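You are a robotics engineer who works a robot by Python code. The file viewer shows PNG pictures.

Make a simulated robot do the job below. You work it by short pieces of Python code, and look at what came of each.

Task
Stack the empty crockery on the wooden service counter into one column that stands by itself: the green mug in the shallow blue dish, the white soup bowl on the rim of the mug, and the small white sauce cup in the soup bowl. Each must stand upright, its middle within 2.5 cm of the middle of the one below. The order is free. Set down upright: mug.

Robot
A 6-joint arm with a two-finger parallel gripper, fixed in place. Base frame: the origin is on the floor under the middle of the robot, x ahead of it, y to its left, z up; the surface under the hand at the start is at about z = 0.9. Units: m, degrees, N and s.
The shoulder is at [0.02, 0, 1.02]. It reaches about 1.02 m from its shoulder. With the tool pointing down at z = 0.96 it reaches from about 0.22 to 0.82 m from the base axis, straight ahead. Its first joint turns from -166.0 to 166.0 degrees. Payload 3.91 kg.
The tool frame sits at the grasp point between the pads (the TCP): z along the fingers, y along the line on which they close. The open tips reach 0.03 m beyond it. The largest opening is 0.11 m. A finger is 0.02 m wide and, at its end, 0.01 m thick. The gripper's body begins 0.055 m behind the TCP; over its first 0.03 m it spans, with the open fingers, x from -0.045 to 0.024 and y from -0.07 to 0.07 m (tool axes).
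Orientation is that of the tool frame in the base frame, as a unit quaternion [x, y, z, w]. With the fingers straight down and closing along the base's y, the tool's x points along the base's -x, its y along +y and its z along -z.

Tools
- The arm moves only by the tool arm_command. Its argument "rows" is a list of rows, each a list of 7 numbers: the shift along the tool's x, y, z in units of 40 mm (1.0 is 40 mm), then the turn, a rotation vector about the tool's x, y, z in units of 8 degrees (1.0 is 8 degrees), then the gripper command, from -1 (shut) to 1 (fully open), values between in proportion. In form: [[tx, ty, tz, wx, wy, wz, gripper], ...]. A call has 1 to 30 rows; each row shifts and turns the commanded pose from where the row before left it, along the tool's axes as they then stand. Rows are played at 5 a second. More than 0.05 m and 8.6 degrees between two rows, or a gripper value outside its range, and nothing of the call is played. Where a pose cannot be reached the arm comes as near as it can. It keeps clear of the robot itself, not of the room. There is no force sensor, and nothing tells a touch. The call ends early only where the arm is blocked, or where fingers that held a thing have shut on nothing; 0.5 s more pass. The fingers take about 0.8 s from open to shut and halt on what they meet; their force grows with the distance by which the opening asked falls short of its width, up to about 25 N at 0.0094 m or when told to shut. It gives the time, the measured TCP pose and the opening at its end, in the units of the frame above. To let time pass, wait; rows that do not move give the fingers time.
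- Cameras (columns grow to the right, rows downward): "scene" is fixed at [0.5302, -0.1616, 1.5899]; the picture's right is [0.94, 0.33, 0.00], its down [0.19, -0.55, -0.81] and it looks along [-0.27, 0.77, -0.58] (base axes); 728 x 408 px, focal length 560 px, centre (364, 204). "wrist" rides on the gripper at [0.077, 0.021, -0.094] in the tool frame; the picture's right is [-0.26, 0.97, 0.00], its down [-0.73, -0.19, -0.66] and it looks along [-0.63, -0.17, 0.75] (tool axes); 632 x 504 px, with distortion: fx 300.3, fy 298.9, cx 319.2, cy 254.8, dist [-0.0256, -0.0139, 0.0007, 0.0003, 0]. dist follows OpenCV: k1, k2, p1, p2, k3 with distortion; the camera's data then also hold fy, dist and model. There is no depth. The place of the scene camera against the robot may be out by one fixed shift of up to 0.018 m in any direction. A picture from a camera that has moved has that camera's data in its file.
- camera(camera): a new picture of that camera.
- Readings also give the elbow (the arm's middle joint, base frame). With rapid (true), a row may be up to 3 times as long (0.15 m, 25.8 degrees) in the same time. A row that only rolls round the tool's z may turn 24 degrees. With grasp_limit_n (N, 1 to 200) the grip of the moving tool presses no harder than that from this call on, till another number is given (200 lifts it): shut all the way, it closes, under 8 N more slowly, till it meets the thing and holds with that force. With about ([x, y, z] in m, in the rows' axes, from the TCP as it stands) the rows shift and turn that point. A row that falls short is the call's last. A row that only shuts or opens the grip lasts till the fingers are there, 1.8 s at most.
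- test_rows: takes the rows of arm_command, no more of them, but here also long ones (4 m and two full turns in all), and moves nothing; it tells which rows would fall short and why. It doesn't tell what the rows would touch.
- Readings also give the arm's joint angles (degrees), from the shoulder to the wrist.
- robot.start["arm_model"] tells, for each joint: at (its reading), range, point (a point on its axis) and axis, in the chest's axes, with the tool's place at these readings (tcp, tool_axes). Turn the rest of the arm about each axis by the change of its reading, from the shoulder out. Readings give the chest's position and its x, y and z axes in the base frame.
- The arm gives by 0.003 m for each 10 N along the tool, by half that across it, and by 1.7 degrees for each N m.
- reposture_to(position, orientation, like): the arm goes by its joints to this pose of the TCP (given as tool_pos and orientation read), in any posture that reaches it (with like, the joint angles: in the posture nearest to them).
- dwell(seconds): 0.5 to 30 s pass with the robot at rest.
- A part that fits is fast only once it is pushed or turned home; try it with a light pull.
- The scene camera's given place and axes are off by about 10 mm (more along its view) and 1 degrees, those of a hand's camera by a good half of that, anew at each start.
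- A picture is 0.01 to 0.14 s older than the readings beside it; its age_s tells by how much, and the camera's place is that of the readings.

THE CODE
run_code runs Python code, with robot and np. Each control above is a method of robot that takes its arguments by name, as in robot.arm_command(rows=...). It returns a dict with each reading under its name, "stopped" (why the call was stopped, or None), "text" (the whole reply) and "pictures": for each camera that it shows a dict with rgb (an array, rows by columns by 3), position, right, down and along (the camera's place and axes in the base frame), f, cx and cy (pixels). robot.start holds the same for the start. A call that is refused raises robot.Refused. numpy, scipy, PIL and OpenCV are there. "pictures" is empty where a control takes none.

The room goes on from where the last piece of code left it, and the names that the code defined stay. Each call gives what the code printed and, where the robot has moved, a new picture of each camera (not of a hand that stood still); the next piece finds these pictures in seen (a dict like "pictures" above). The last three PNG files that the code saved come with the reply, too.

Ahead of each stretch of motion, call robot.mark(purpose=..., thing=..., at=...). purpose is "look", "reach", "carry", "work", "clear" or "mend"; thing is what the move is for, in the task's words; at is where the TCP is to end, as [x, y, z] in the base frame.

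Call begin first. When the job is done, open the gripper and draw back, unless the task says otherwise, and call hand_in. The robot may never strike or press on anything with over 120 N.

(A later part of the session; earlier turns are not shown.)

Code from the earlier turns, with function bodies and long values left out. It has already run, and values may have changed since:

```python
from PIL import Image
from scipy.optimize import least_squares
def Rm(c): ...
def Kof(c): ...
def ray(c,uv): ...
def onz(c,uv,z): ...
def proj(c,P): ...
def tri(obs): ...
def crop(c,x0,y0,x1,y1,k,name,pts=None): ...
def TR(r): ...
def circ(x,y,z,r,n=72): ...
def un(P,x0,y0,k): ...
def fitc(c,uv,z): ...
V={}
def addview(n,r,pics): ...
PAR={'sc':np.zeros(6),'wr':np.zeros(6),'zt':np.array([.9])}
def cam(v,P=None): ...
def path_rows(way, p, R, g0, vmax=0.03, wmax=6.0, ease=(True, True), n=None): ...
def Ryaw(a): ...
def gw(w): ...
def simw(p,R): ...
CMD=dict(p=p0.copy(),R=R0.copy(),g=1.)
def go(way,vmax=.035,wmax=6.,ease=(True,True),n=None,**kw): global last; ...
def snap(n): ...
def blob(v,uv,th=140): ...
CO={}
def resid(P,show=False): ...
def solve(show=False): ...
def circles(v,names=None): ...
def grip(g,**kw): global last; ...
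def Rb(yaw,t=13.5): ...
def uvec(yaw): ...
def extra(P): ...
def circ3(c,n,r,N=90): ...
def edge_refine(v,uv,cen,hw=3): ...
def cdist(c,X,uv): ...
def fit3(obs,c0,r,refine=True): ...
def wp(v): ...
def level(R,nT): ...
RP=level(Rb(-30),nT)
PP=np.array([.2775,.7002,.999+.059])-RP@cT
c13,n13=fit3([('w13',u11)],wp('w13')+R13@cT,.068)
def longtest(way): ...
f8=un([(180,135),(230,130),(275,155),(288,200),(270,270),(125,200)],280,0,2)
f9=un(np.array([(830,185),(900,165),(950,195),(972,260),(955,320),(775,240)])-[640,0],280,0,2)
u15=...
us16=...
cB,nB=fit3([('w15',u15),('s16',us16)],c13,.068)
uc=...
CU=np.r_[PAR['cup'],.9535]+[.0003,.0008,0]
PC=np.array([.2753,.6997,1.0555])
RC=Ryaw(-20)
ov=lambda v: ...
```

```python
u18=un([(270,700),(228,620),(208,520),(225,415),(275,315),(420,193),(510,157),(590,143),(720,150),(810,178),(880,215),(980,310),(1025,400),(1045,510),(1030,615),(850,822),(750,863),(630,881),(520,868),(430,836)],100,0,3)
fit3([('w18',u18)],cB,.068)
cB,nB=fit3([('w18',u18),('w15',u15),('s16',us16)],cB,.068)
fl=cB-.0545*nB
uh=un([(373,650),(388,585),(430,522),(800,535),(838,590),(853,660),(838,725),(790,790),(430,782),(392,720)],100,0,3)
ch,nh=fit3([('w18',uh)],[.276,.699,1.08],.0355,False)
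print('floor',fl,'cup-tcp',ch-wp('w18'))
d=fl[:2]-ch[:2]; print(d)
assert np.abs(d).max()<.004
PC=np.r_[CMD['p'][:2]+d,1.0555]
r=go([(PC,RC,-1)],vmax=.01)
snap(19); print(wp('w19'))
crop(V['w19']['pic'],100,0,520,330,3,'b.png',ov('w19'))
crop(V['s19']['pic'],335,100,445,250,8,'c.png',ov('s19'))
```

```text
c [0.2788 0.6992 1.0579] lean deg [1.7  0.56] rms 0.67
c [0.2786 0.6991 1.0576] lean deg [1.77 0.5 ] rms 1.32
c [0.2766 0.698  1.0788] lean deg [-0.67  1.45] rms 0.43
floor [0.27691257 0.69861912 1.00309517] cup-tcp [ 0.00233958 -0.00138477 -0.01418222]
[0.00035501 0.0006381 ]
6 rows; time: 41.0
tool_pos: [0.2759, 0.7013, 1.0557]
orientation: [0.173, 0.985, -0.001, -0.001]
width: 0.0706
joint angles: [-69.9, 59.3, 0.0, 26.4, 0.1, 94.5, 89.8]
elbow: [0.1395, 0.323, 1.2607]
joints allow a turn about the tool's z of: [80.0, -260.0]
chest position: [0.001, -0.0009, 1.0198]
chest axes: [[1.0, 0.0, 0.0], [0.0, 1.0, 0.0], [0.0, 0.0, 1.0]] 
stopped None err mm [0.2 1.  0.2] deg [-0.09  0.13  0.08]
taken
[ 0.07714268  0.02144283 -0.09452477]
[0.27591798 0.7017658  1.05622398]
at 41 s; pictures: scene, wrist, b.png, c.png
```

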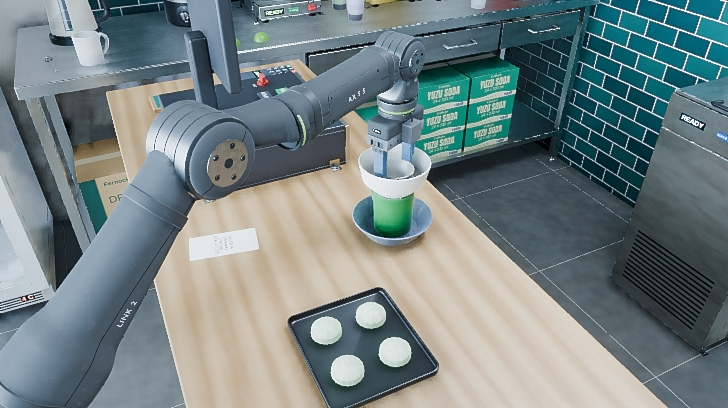

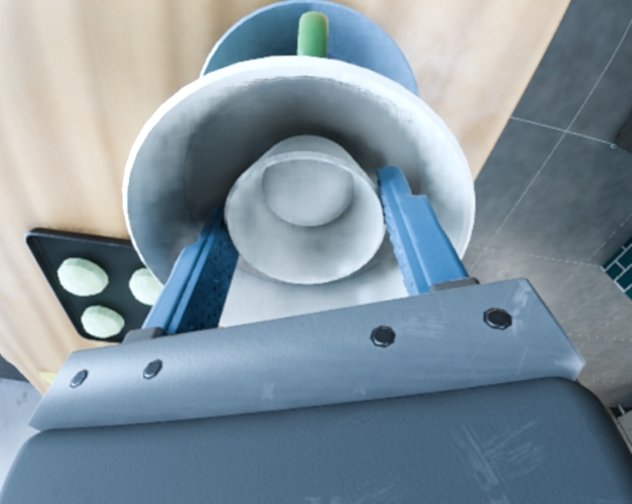

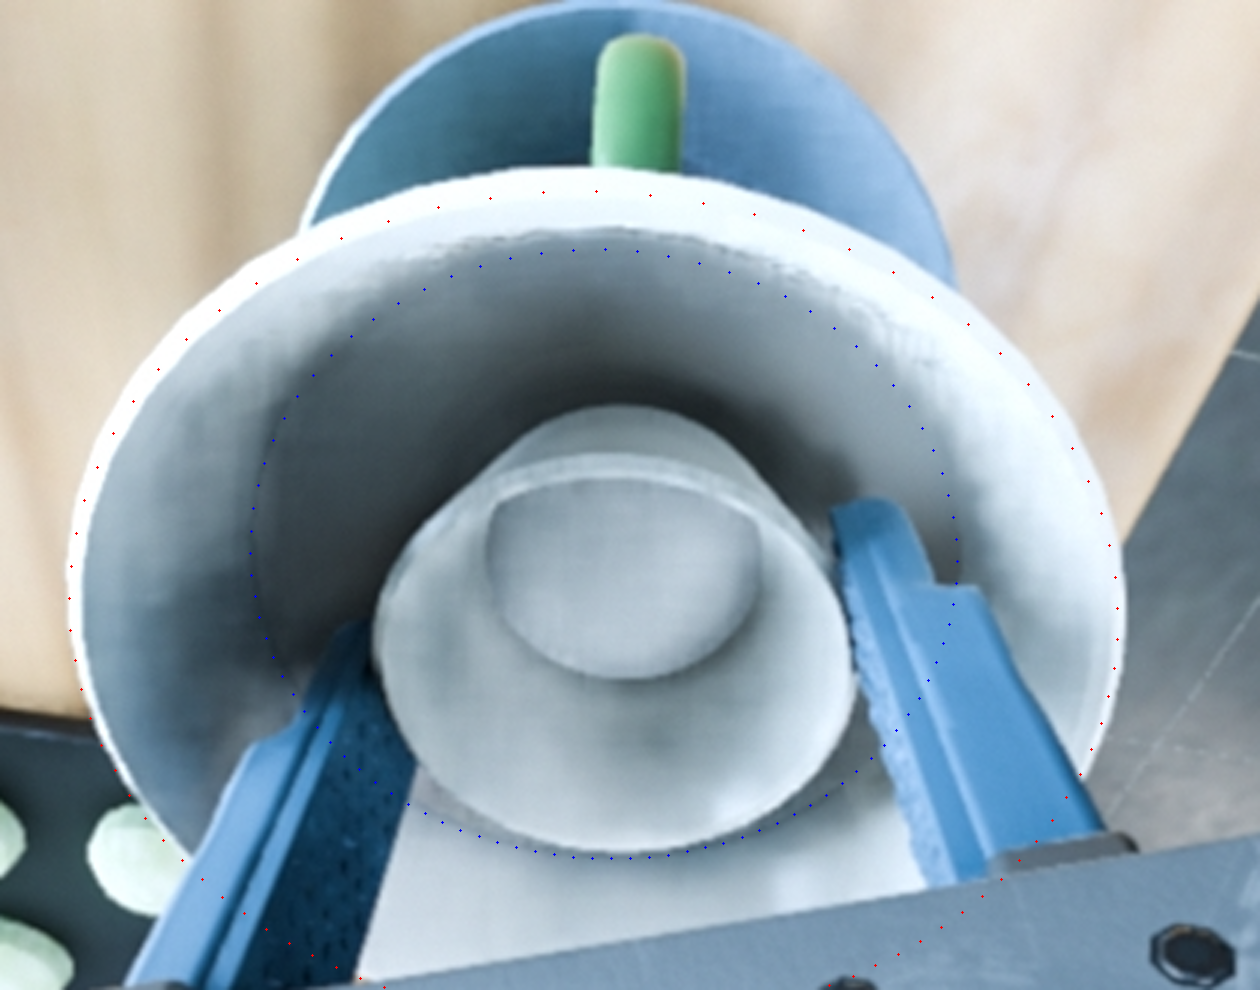

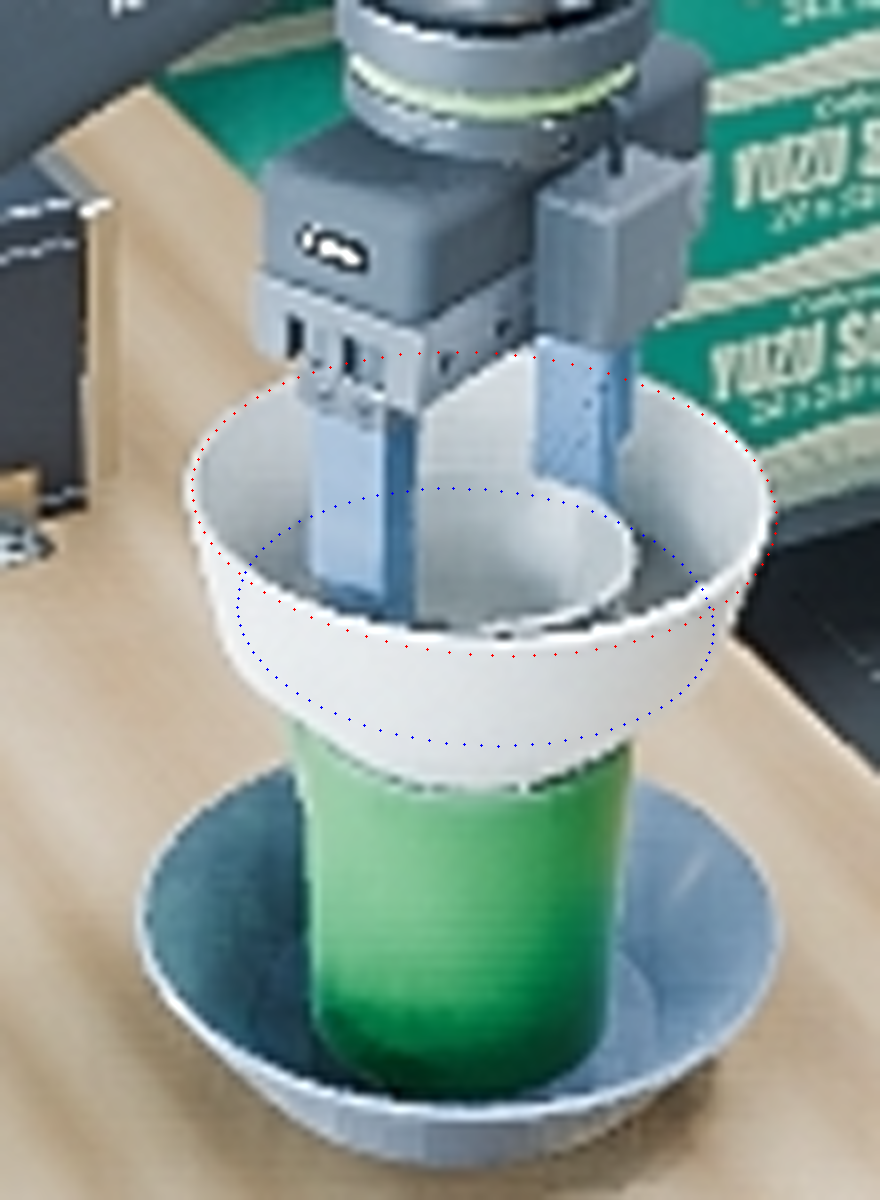

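```python
robot.mark(purpose='clear',thing='small white sauce cup',at=[.225,.60,1.17])
r=grip(gw(.081)); snap(20)
crop(V['w20']['pic'],100,0,520,330,3,'b.png',ov('w20'))
crop(V['s20']['pic'],335,100,445,250,8,'c.png',ov('s20'))
```

```text
time: 41.8
tool_pos: [0.2758, 0.7011, 1.0556]
orientation: [0.173, 0.985, -0.001, -0.001]
width: 0.0804
joint angles: [-69.9, 59.2, 0.0, 26.5, 0.1, 94.4, 89.8]
elbow: [0.1405, 0.3235, 1.2636]
joints allow a turn about the tool's z of: [80.0, -260.0]
chest position: [0.001, -0.0009, 1.0198]
chest axes: [[1.0, 0.0, 0.0], [0.0, 1.0, 0.0], [0.0, 0.0, 1.0]] None
taken
[ 0.07710876  0.02134859 -0.09462461]
at 42 s; pictures: scene, wrist, b.png, c.png
```

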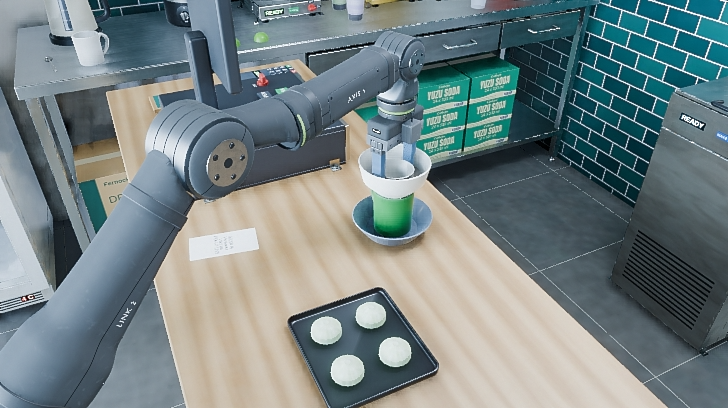

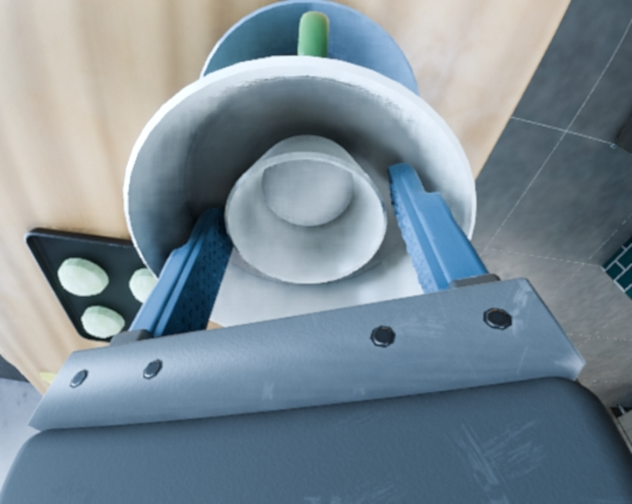

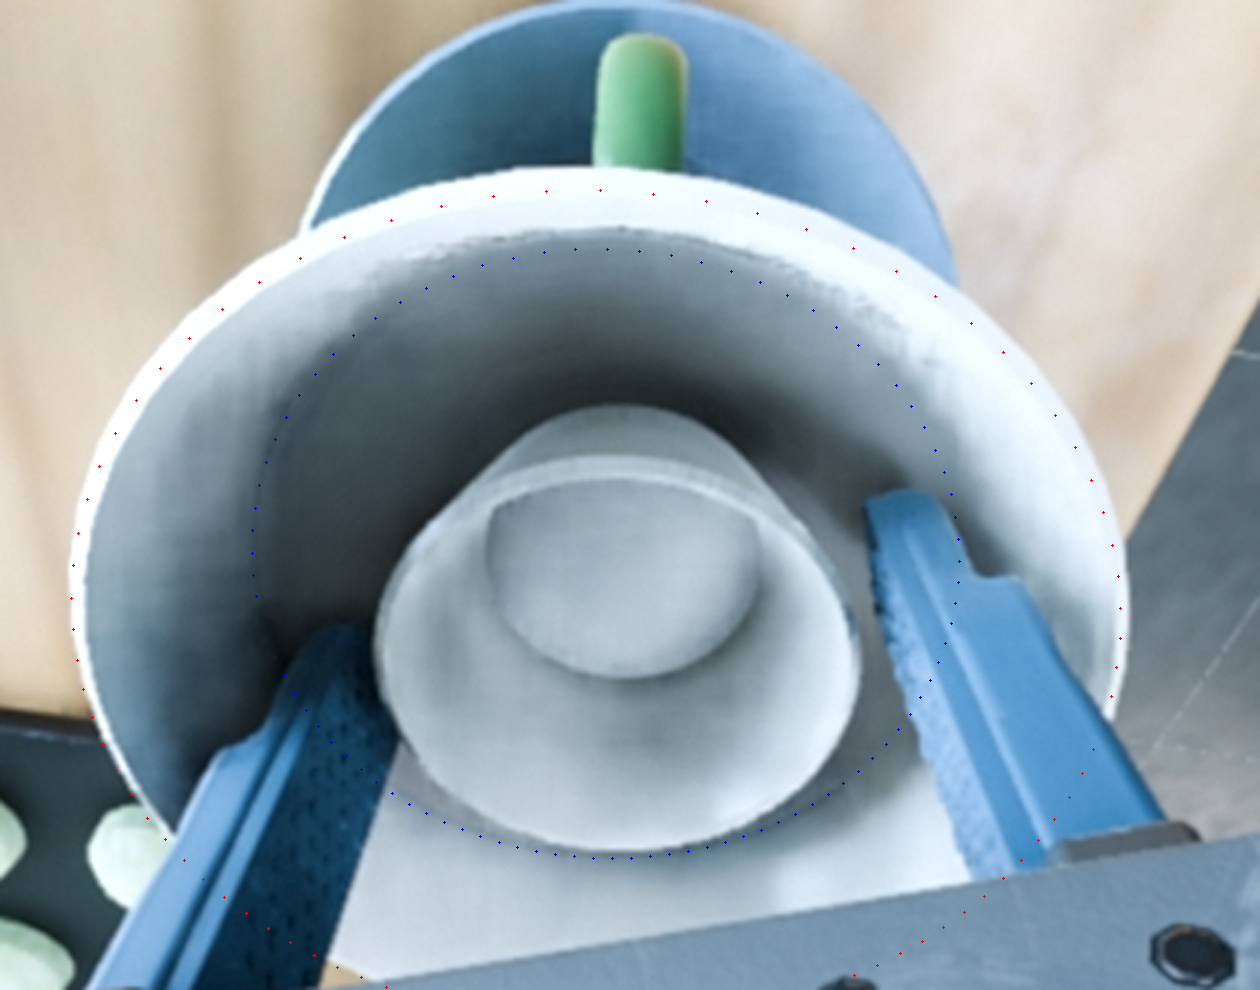

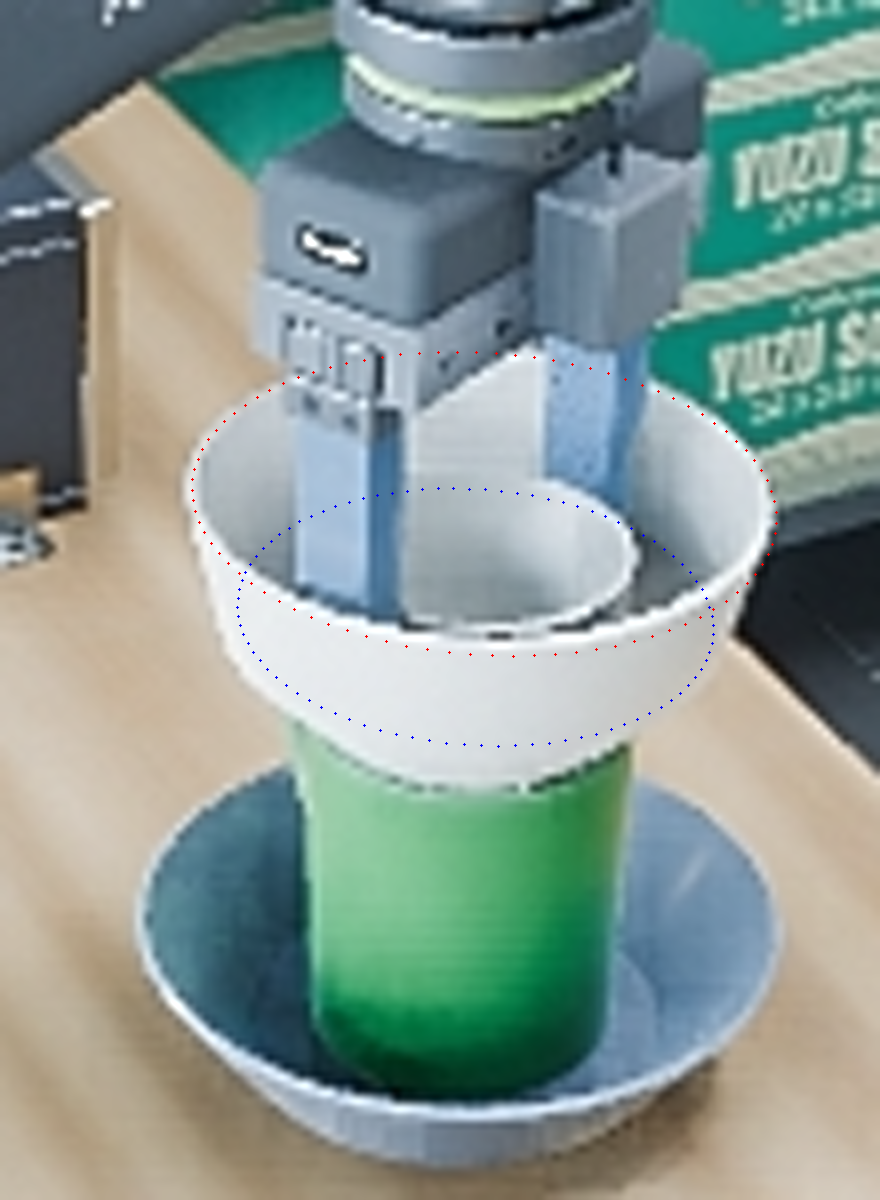

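```python
robot.mark(purpose='clear',thing='small white sauce cup',at=[.215,.625,1.18])
r=go([(PC+[0,0,.058],RC,gw(.081)),([.26,.68,1.133],RC,gw(.083)),([.215,.625,1.18],RC,1)],vmax=.021)
snap(21)
crop(V['w21']['pic'],280,0,580,280,4,'b.png')
crop(V['s21']['pic'],335,125,445,255,9,'c.png')
```

```text
11 rows; time: 44.4
tool_pos: [0.2149, 0.6254, 1.1803]
orientation: [0.172, 0.985, 0.001, 0.002]
width: 0.1084
joint angles: [-72.7, 41.2, 0.0, 40.3, -0.1, 98.3, 92.5]
elbow: [0.0986, 0.2433, 1.3575]
joints allow a turn about the tool's z of: [80.0, -260.0]
chest position: [0.001, -0.0009, 1.0198]
chest axes: [[1.0, 0.0, 0.0], [0.0, 1.0, 0.0], [0.0, 0.0, 1.0]] 
stopped None err mm [-0.1  0.4  0.3] deg [ 0.07 -0.25  0.19]
taken
[ 0.0767227   0.02032215 -0.09462287]
at 44 s; pictures: scene, wrist, b.png, c.png
```

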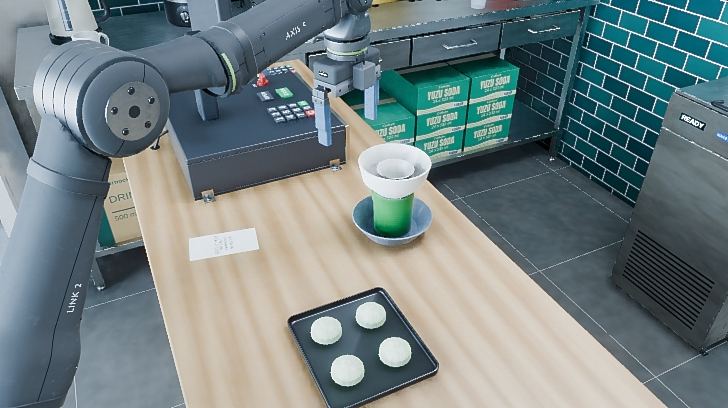

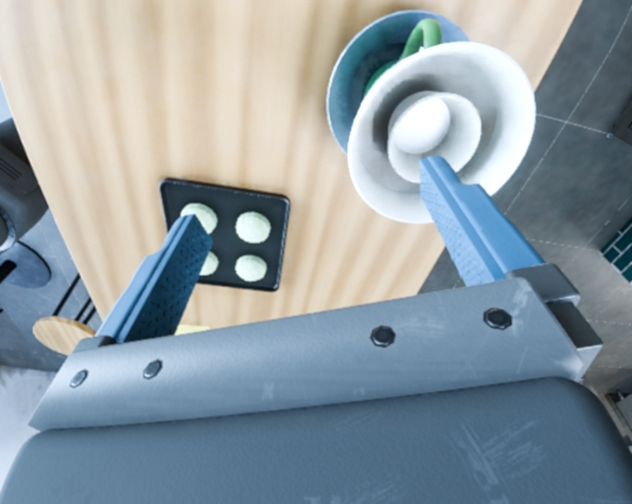

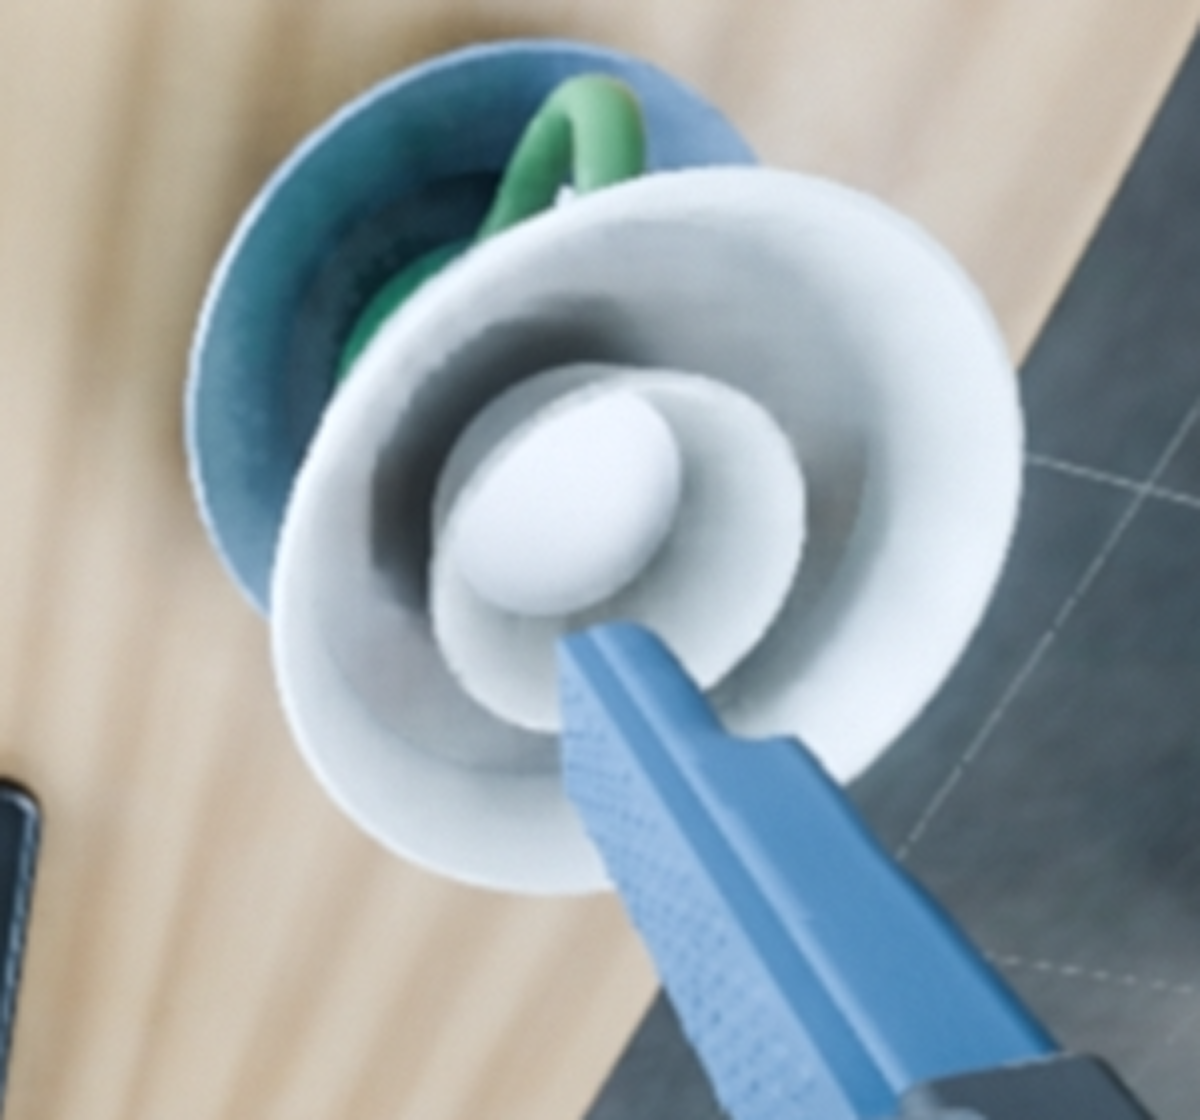

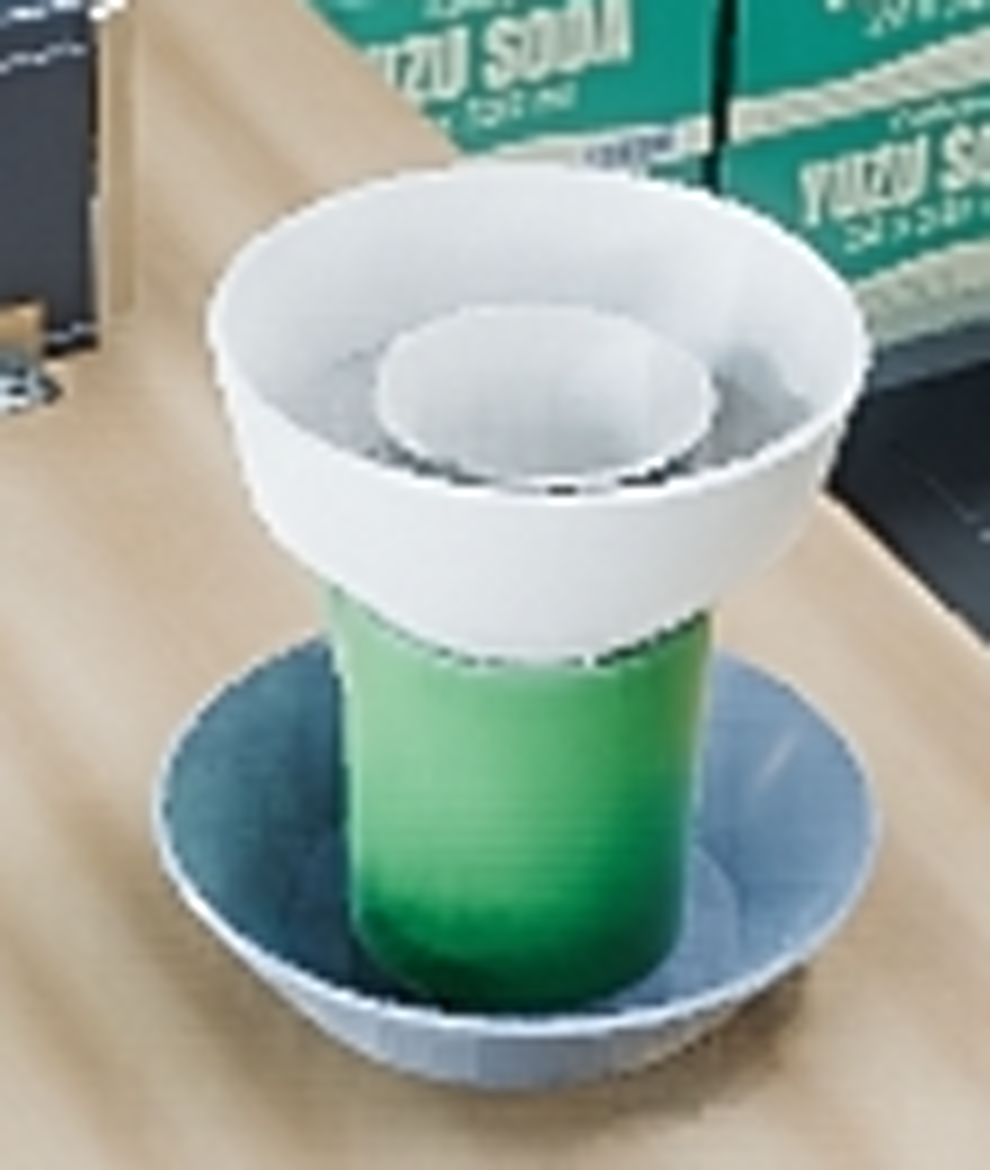

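```python
ub=un([(480,243),(560,205),(660,172),(760,165),(860,188),(950,255),(1005,345),(1025,450),(1005,580),(950,685),(880,760),(560,894),(450,880),(350,825),(290,730),(271,640),(285,510),(340,385),(410,300)],280,0,4)
uk=un([(660,368),(730,383),(785,440),(806,515),(785,610),(730,675),(530,730),(470,695),(437,640),(430,590)],280,0,4)
uks=un([(376,390),(410,335),(480,308),(545,303),(620,313),(690,350),(714,395),(690,445),(630,476),(560,485),(470,476),(400,438)],335,125,9)
ud=un([(250,590),(200,500),(185,410),(205,295),(265,185),(350,100),(450,52),(550,38),(650,60),(730,122)],280,0,4)
fit3([('w21',ud)],[.277,.7,.934],.0795)
fit3([('w21',ub)],cB,.068)
fit3([('w21',uk),('s21',uks)],[.277,.7,1.043],.0357,False)
print('mug',PAR['mug2'])
last=robot.dwell(seconds=2); snap(22)
a=V['s21']['pic']['rgb'][125:255,335:445];b=V['s22']['pic']['rgb'][125:255,335:445]
Image.fromarray(np.hstack([a,b])).resize((1320,780),Image.BICUBIC).save('a.png')
print([ (blob('s22',uv)-blob('s0',uv)).round(2) for uv in [(326,330),(370,315),(347,370),(395,352)]])
```

```text
c [0.2747 0.6996 0.9298] lean deg [ 1.9  -2.74] rms 0.46
c [0.276  0.6992 1.0572] lean deg [-0.96 -0.29] rms 0.5
c [0.2776 0.6997 1.0427] lean deg [-2.09 -1.08] rms 0.61
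mug [0.27765936 0.700065  ]
taken
[ 0.07676326  0.02007853 -0.09478927]
[array([0., 0.]), array([0., 0.]), array([0.  , 0.02]), array([0., 0.])]
at 46 s; pictures: scene, wrist, a.png
```

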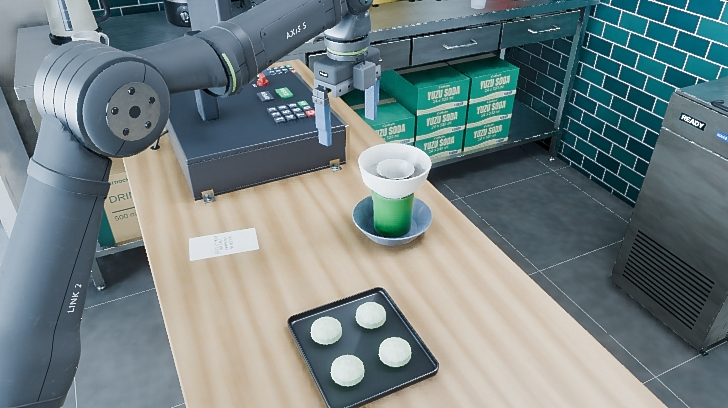

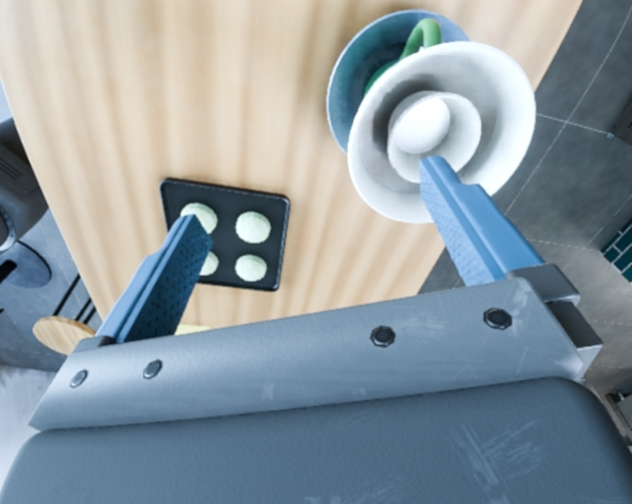

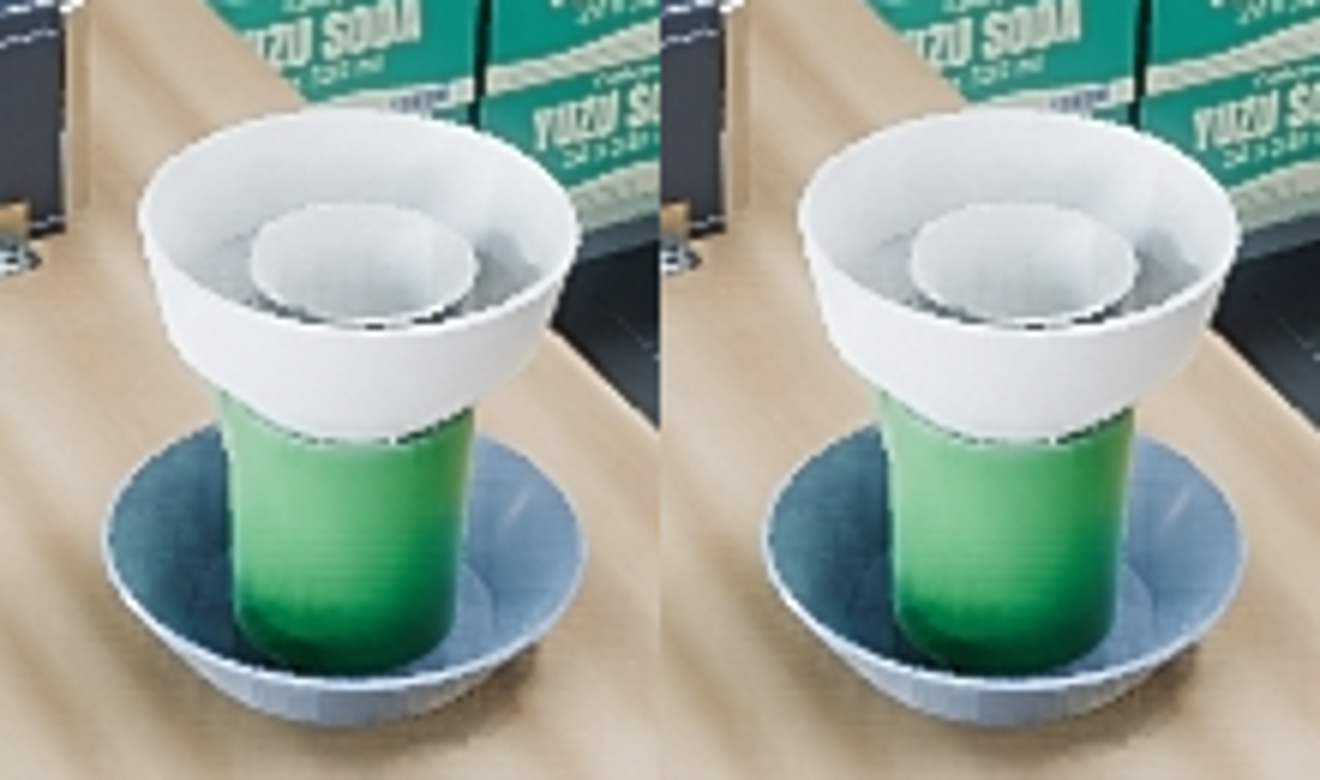

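Request:
hand_in()

```text
Handed in.
```

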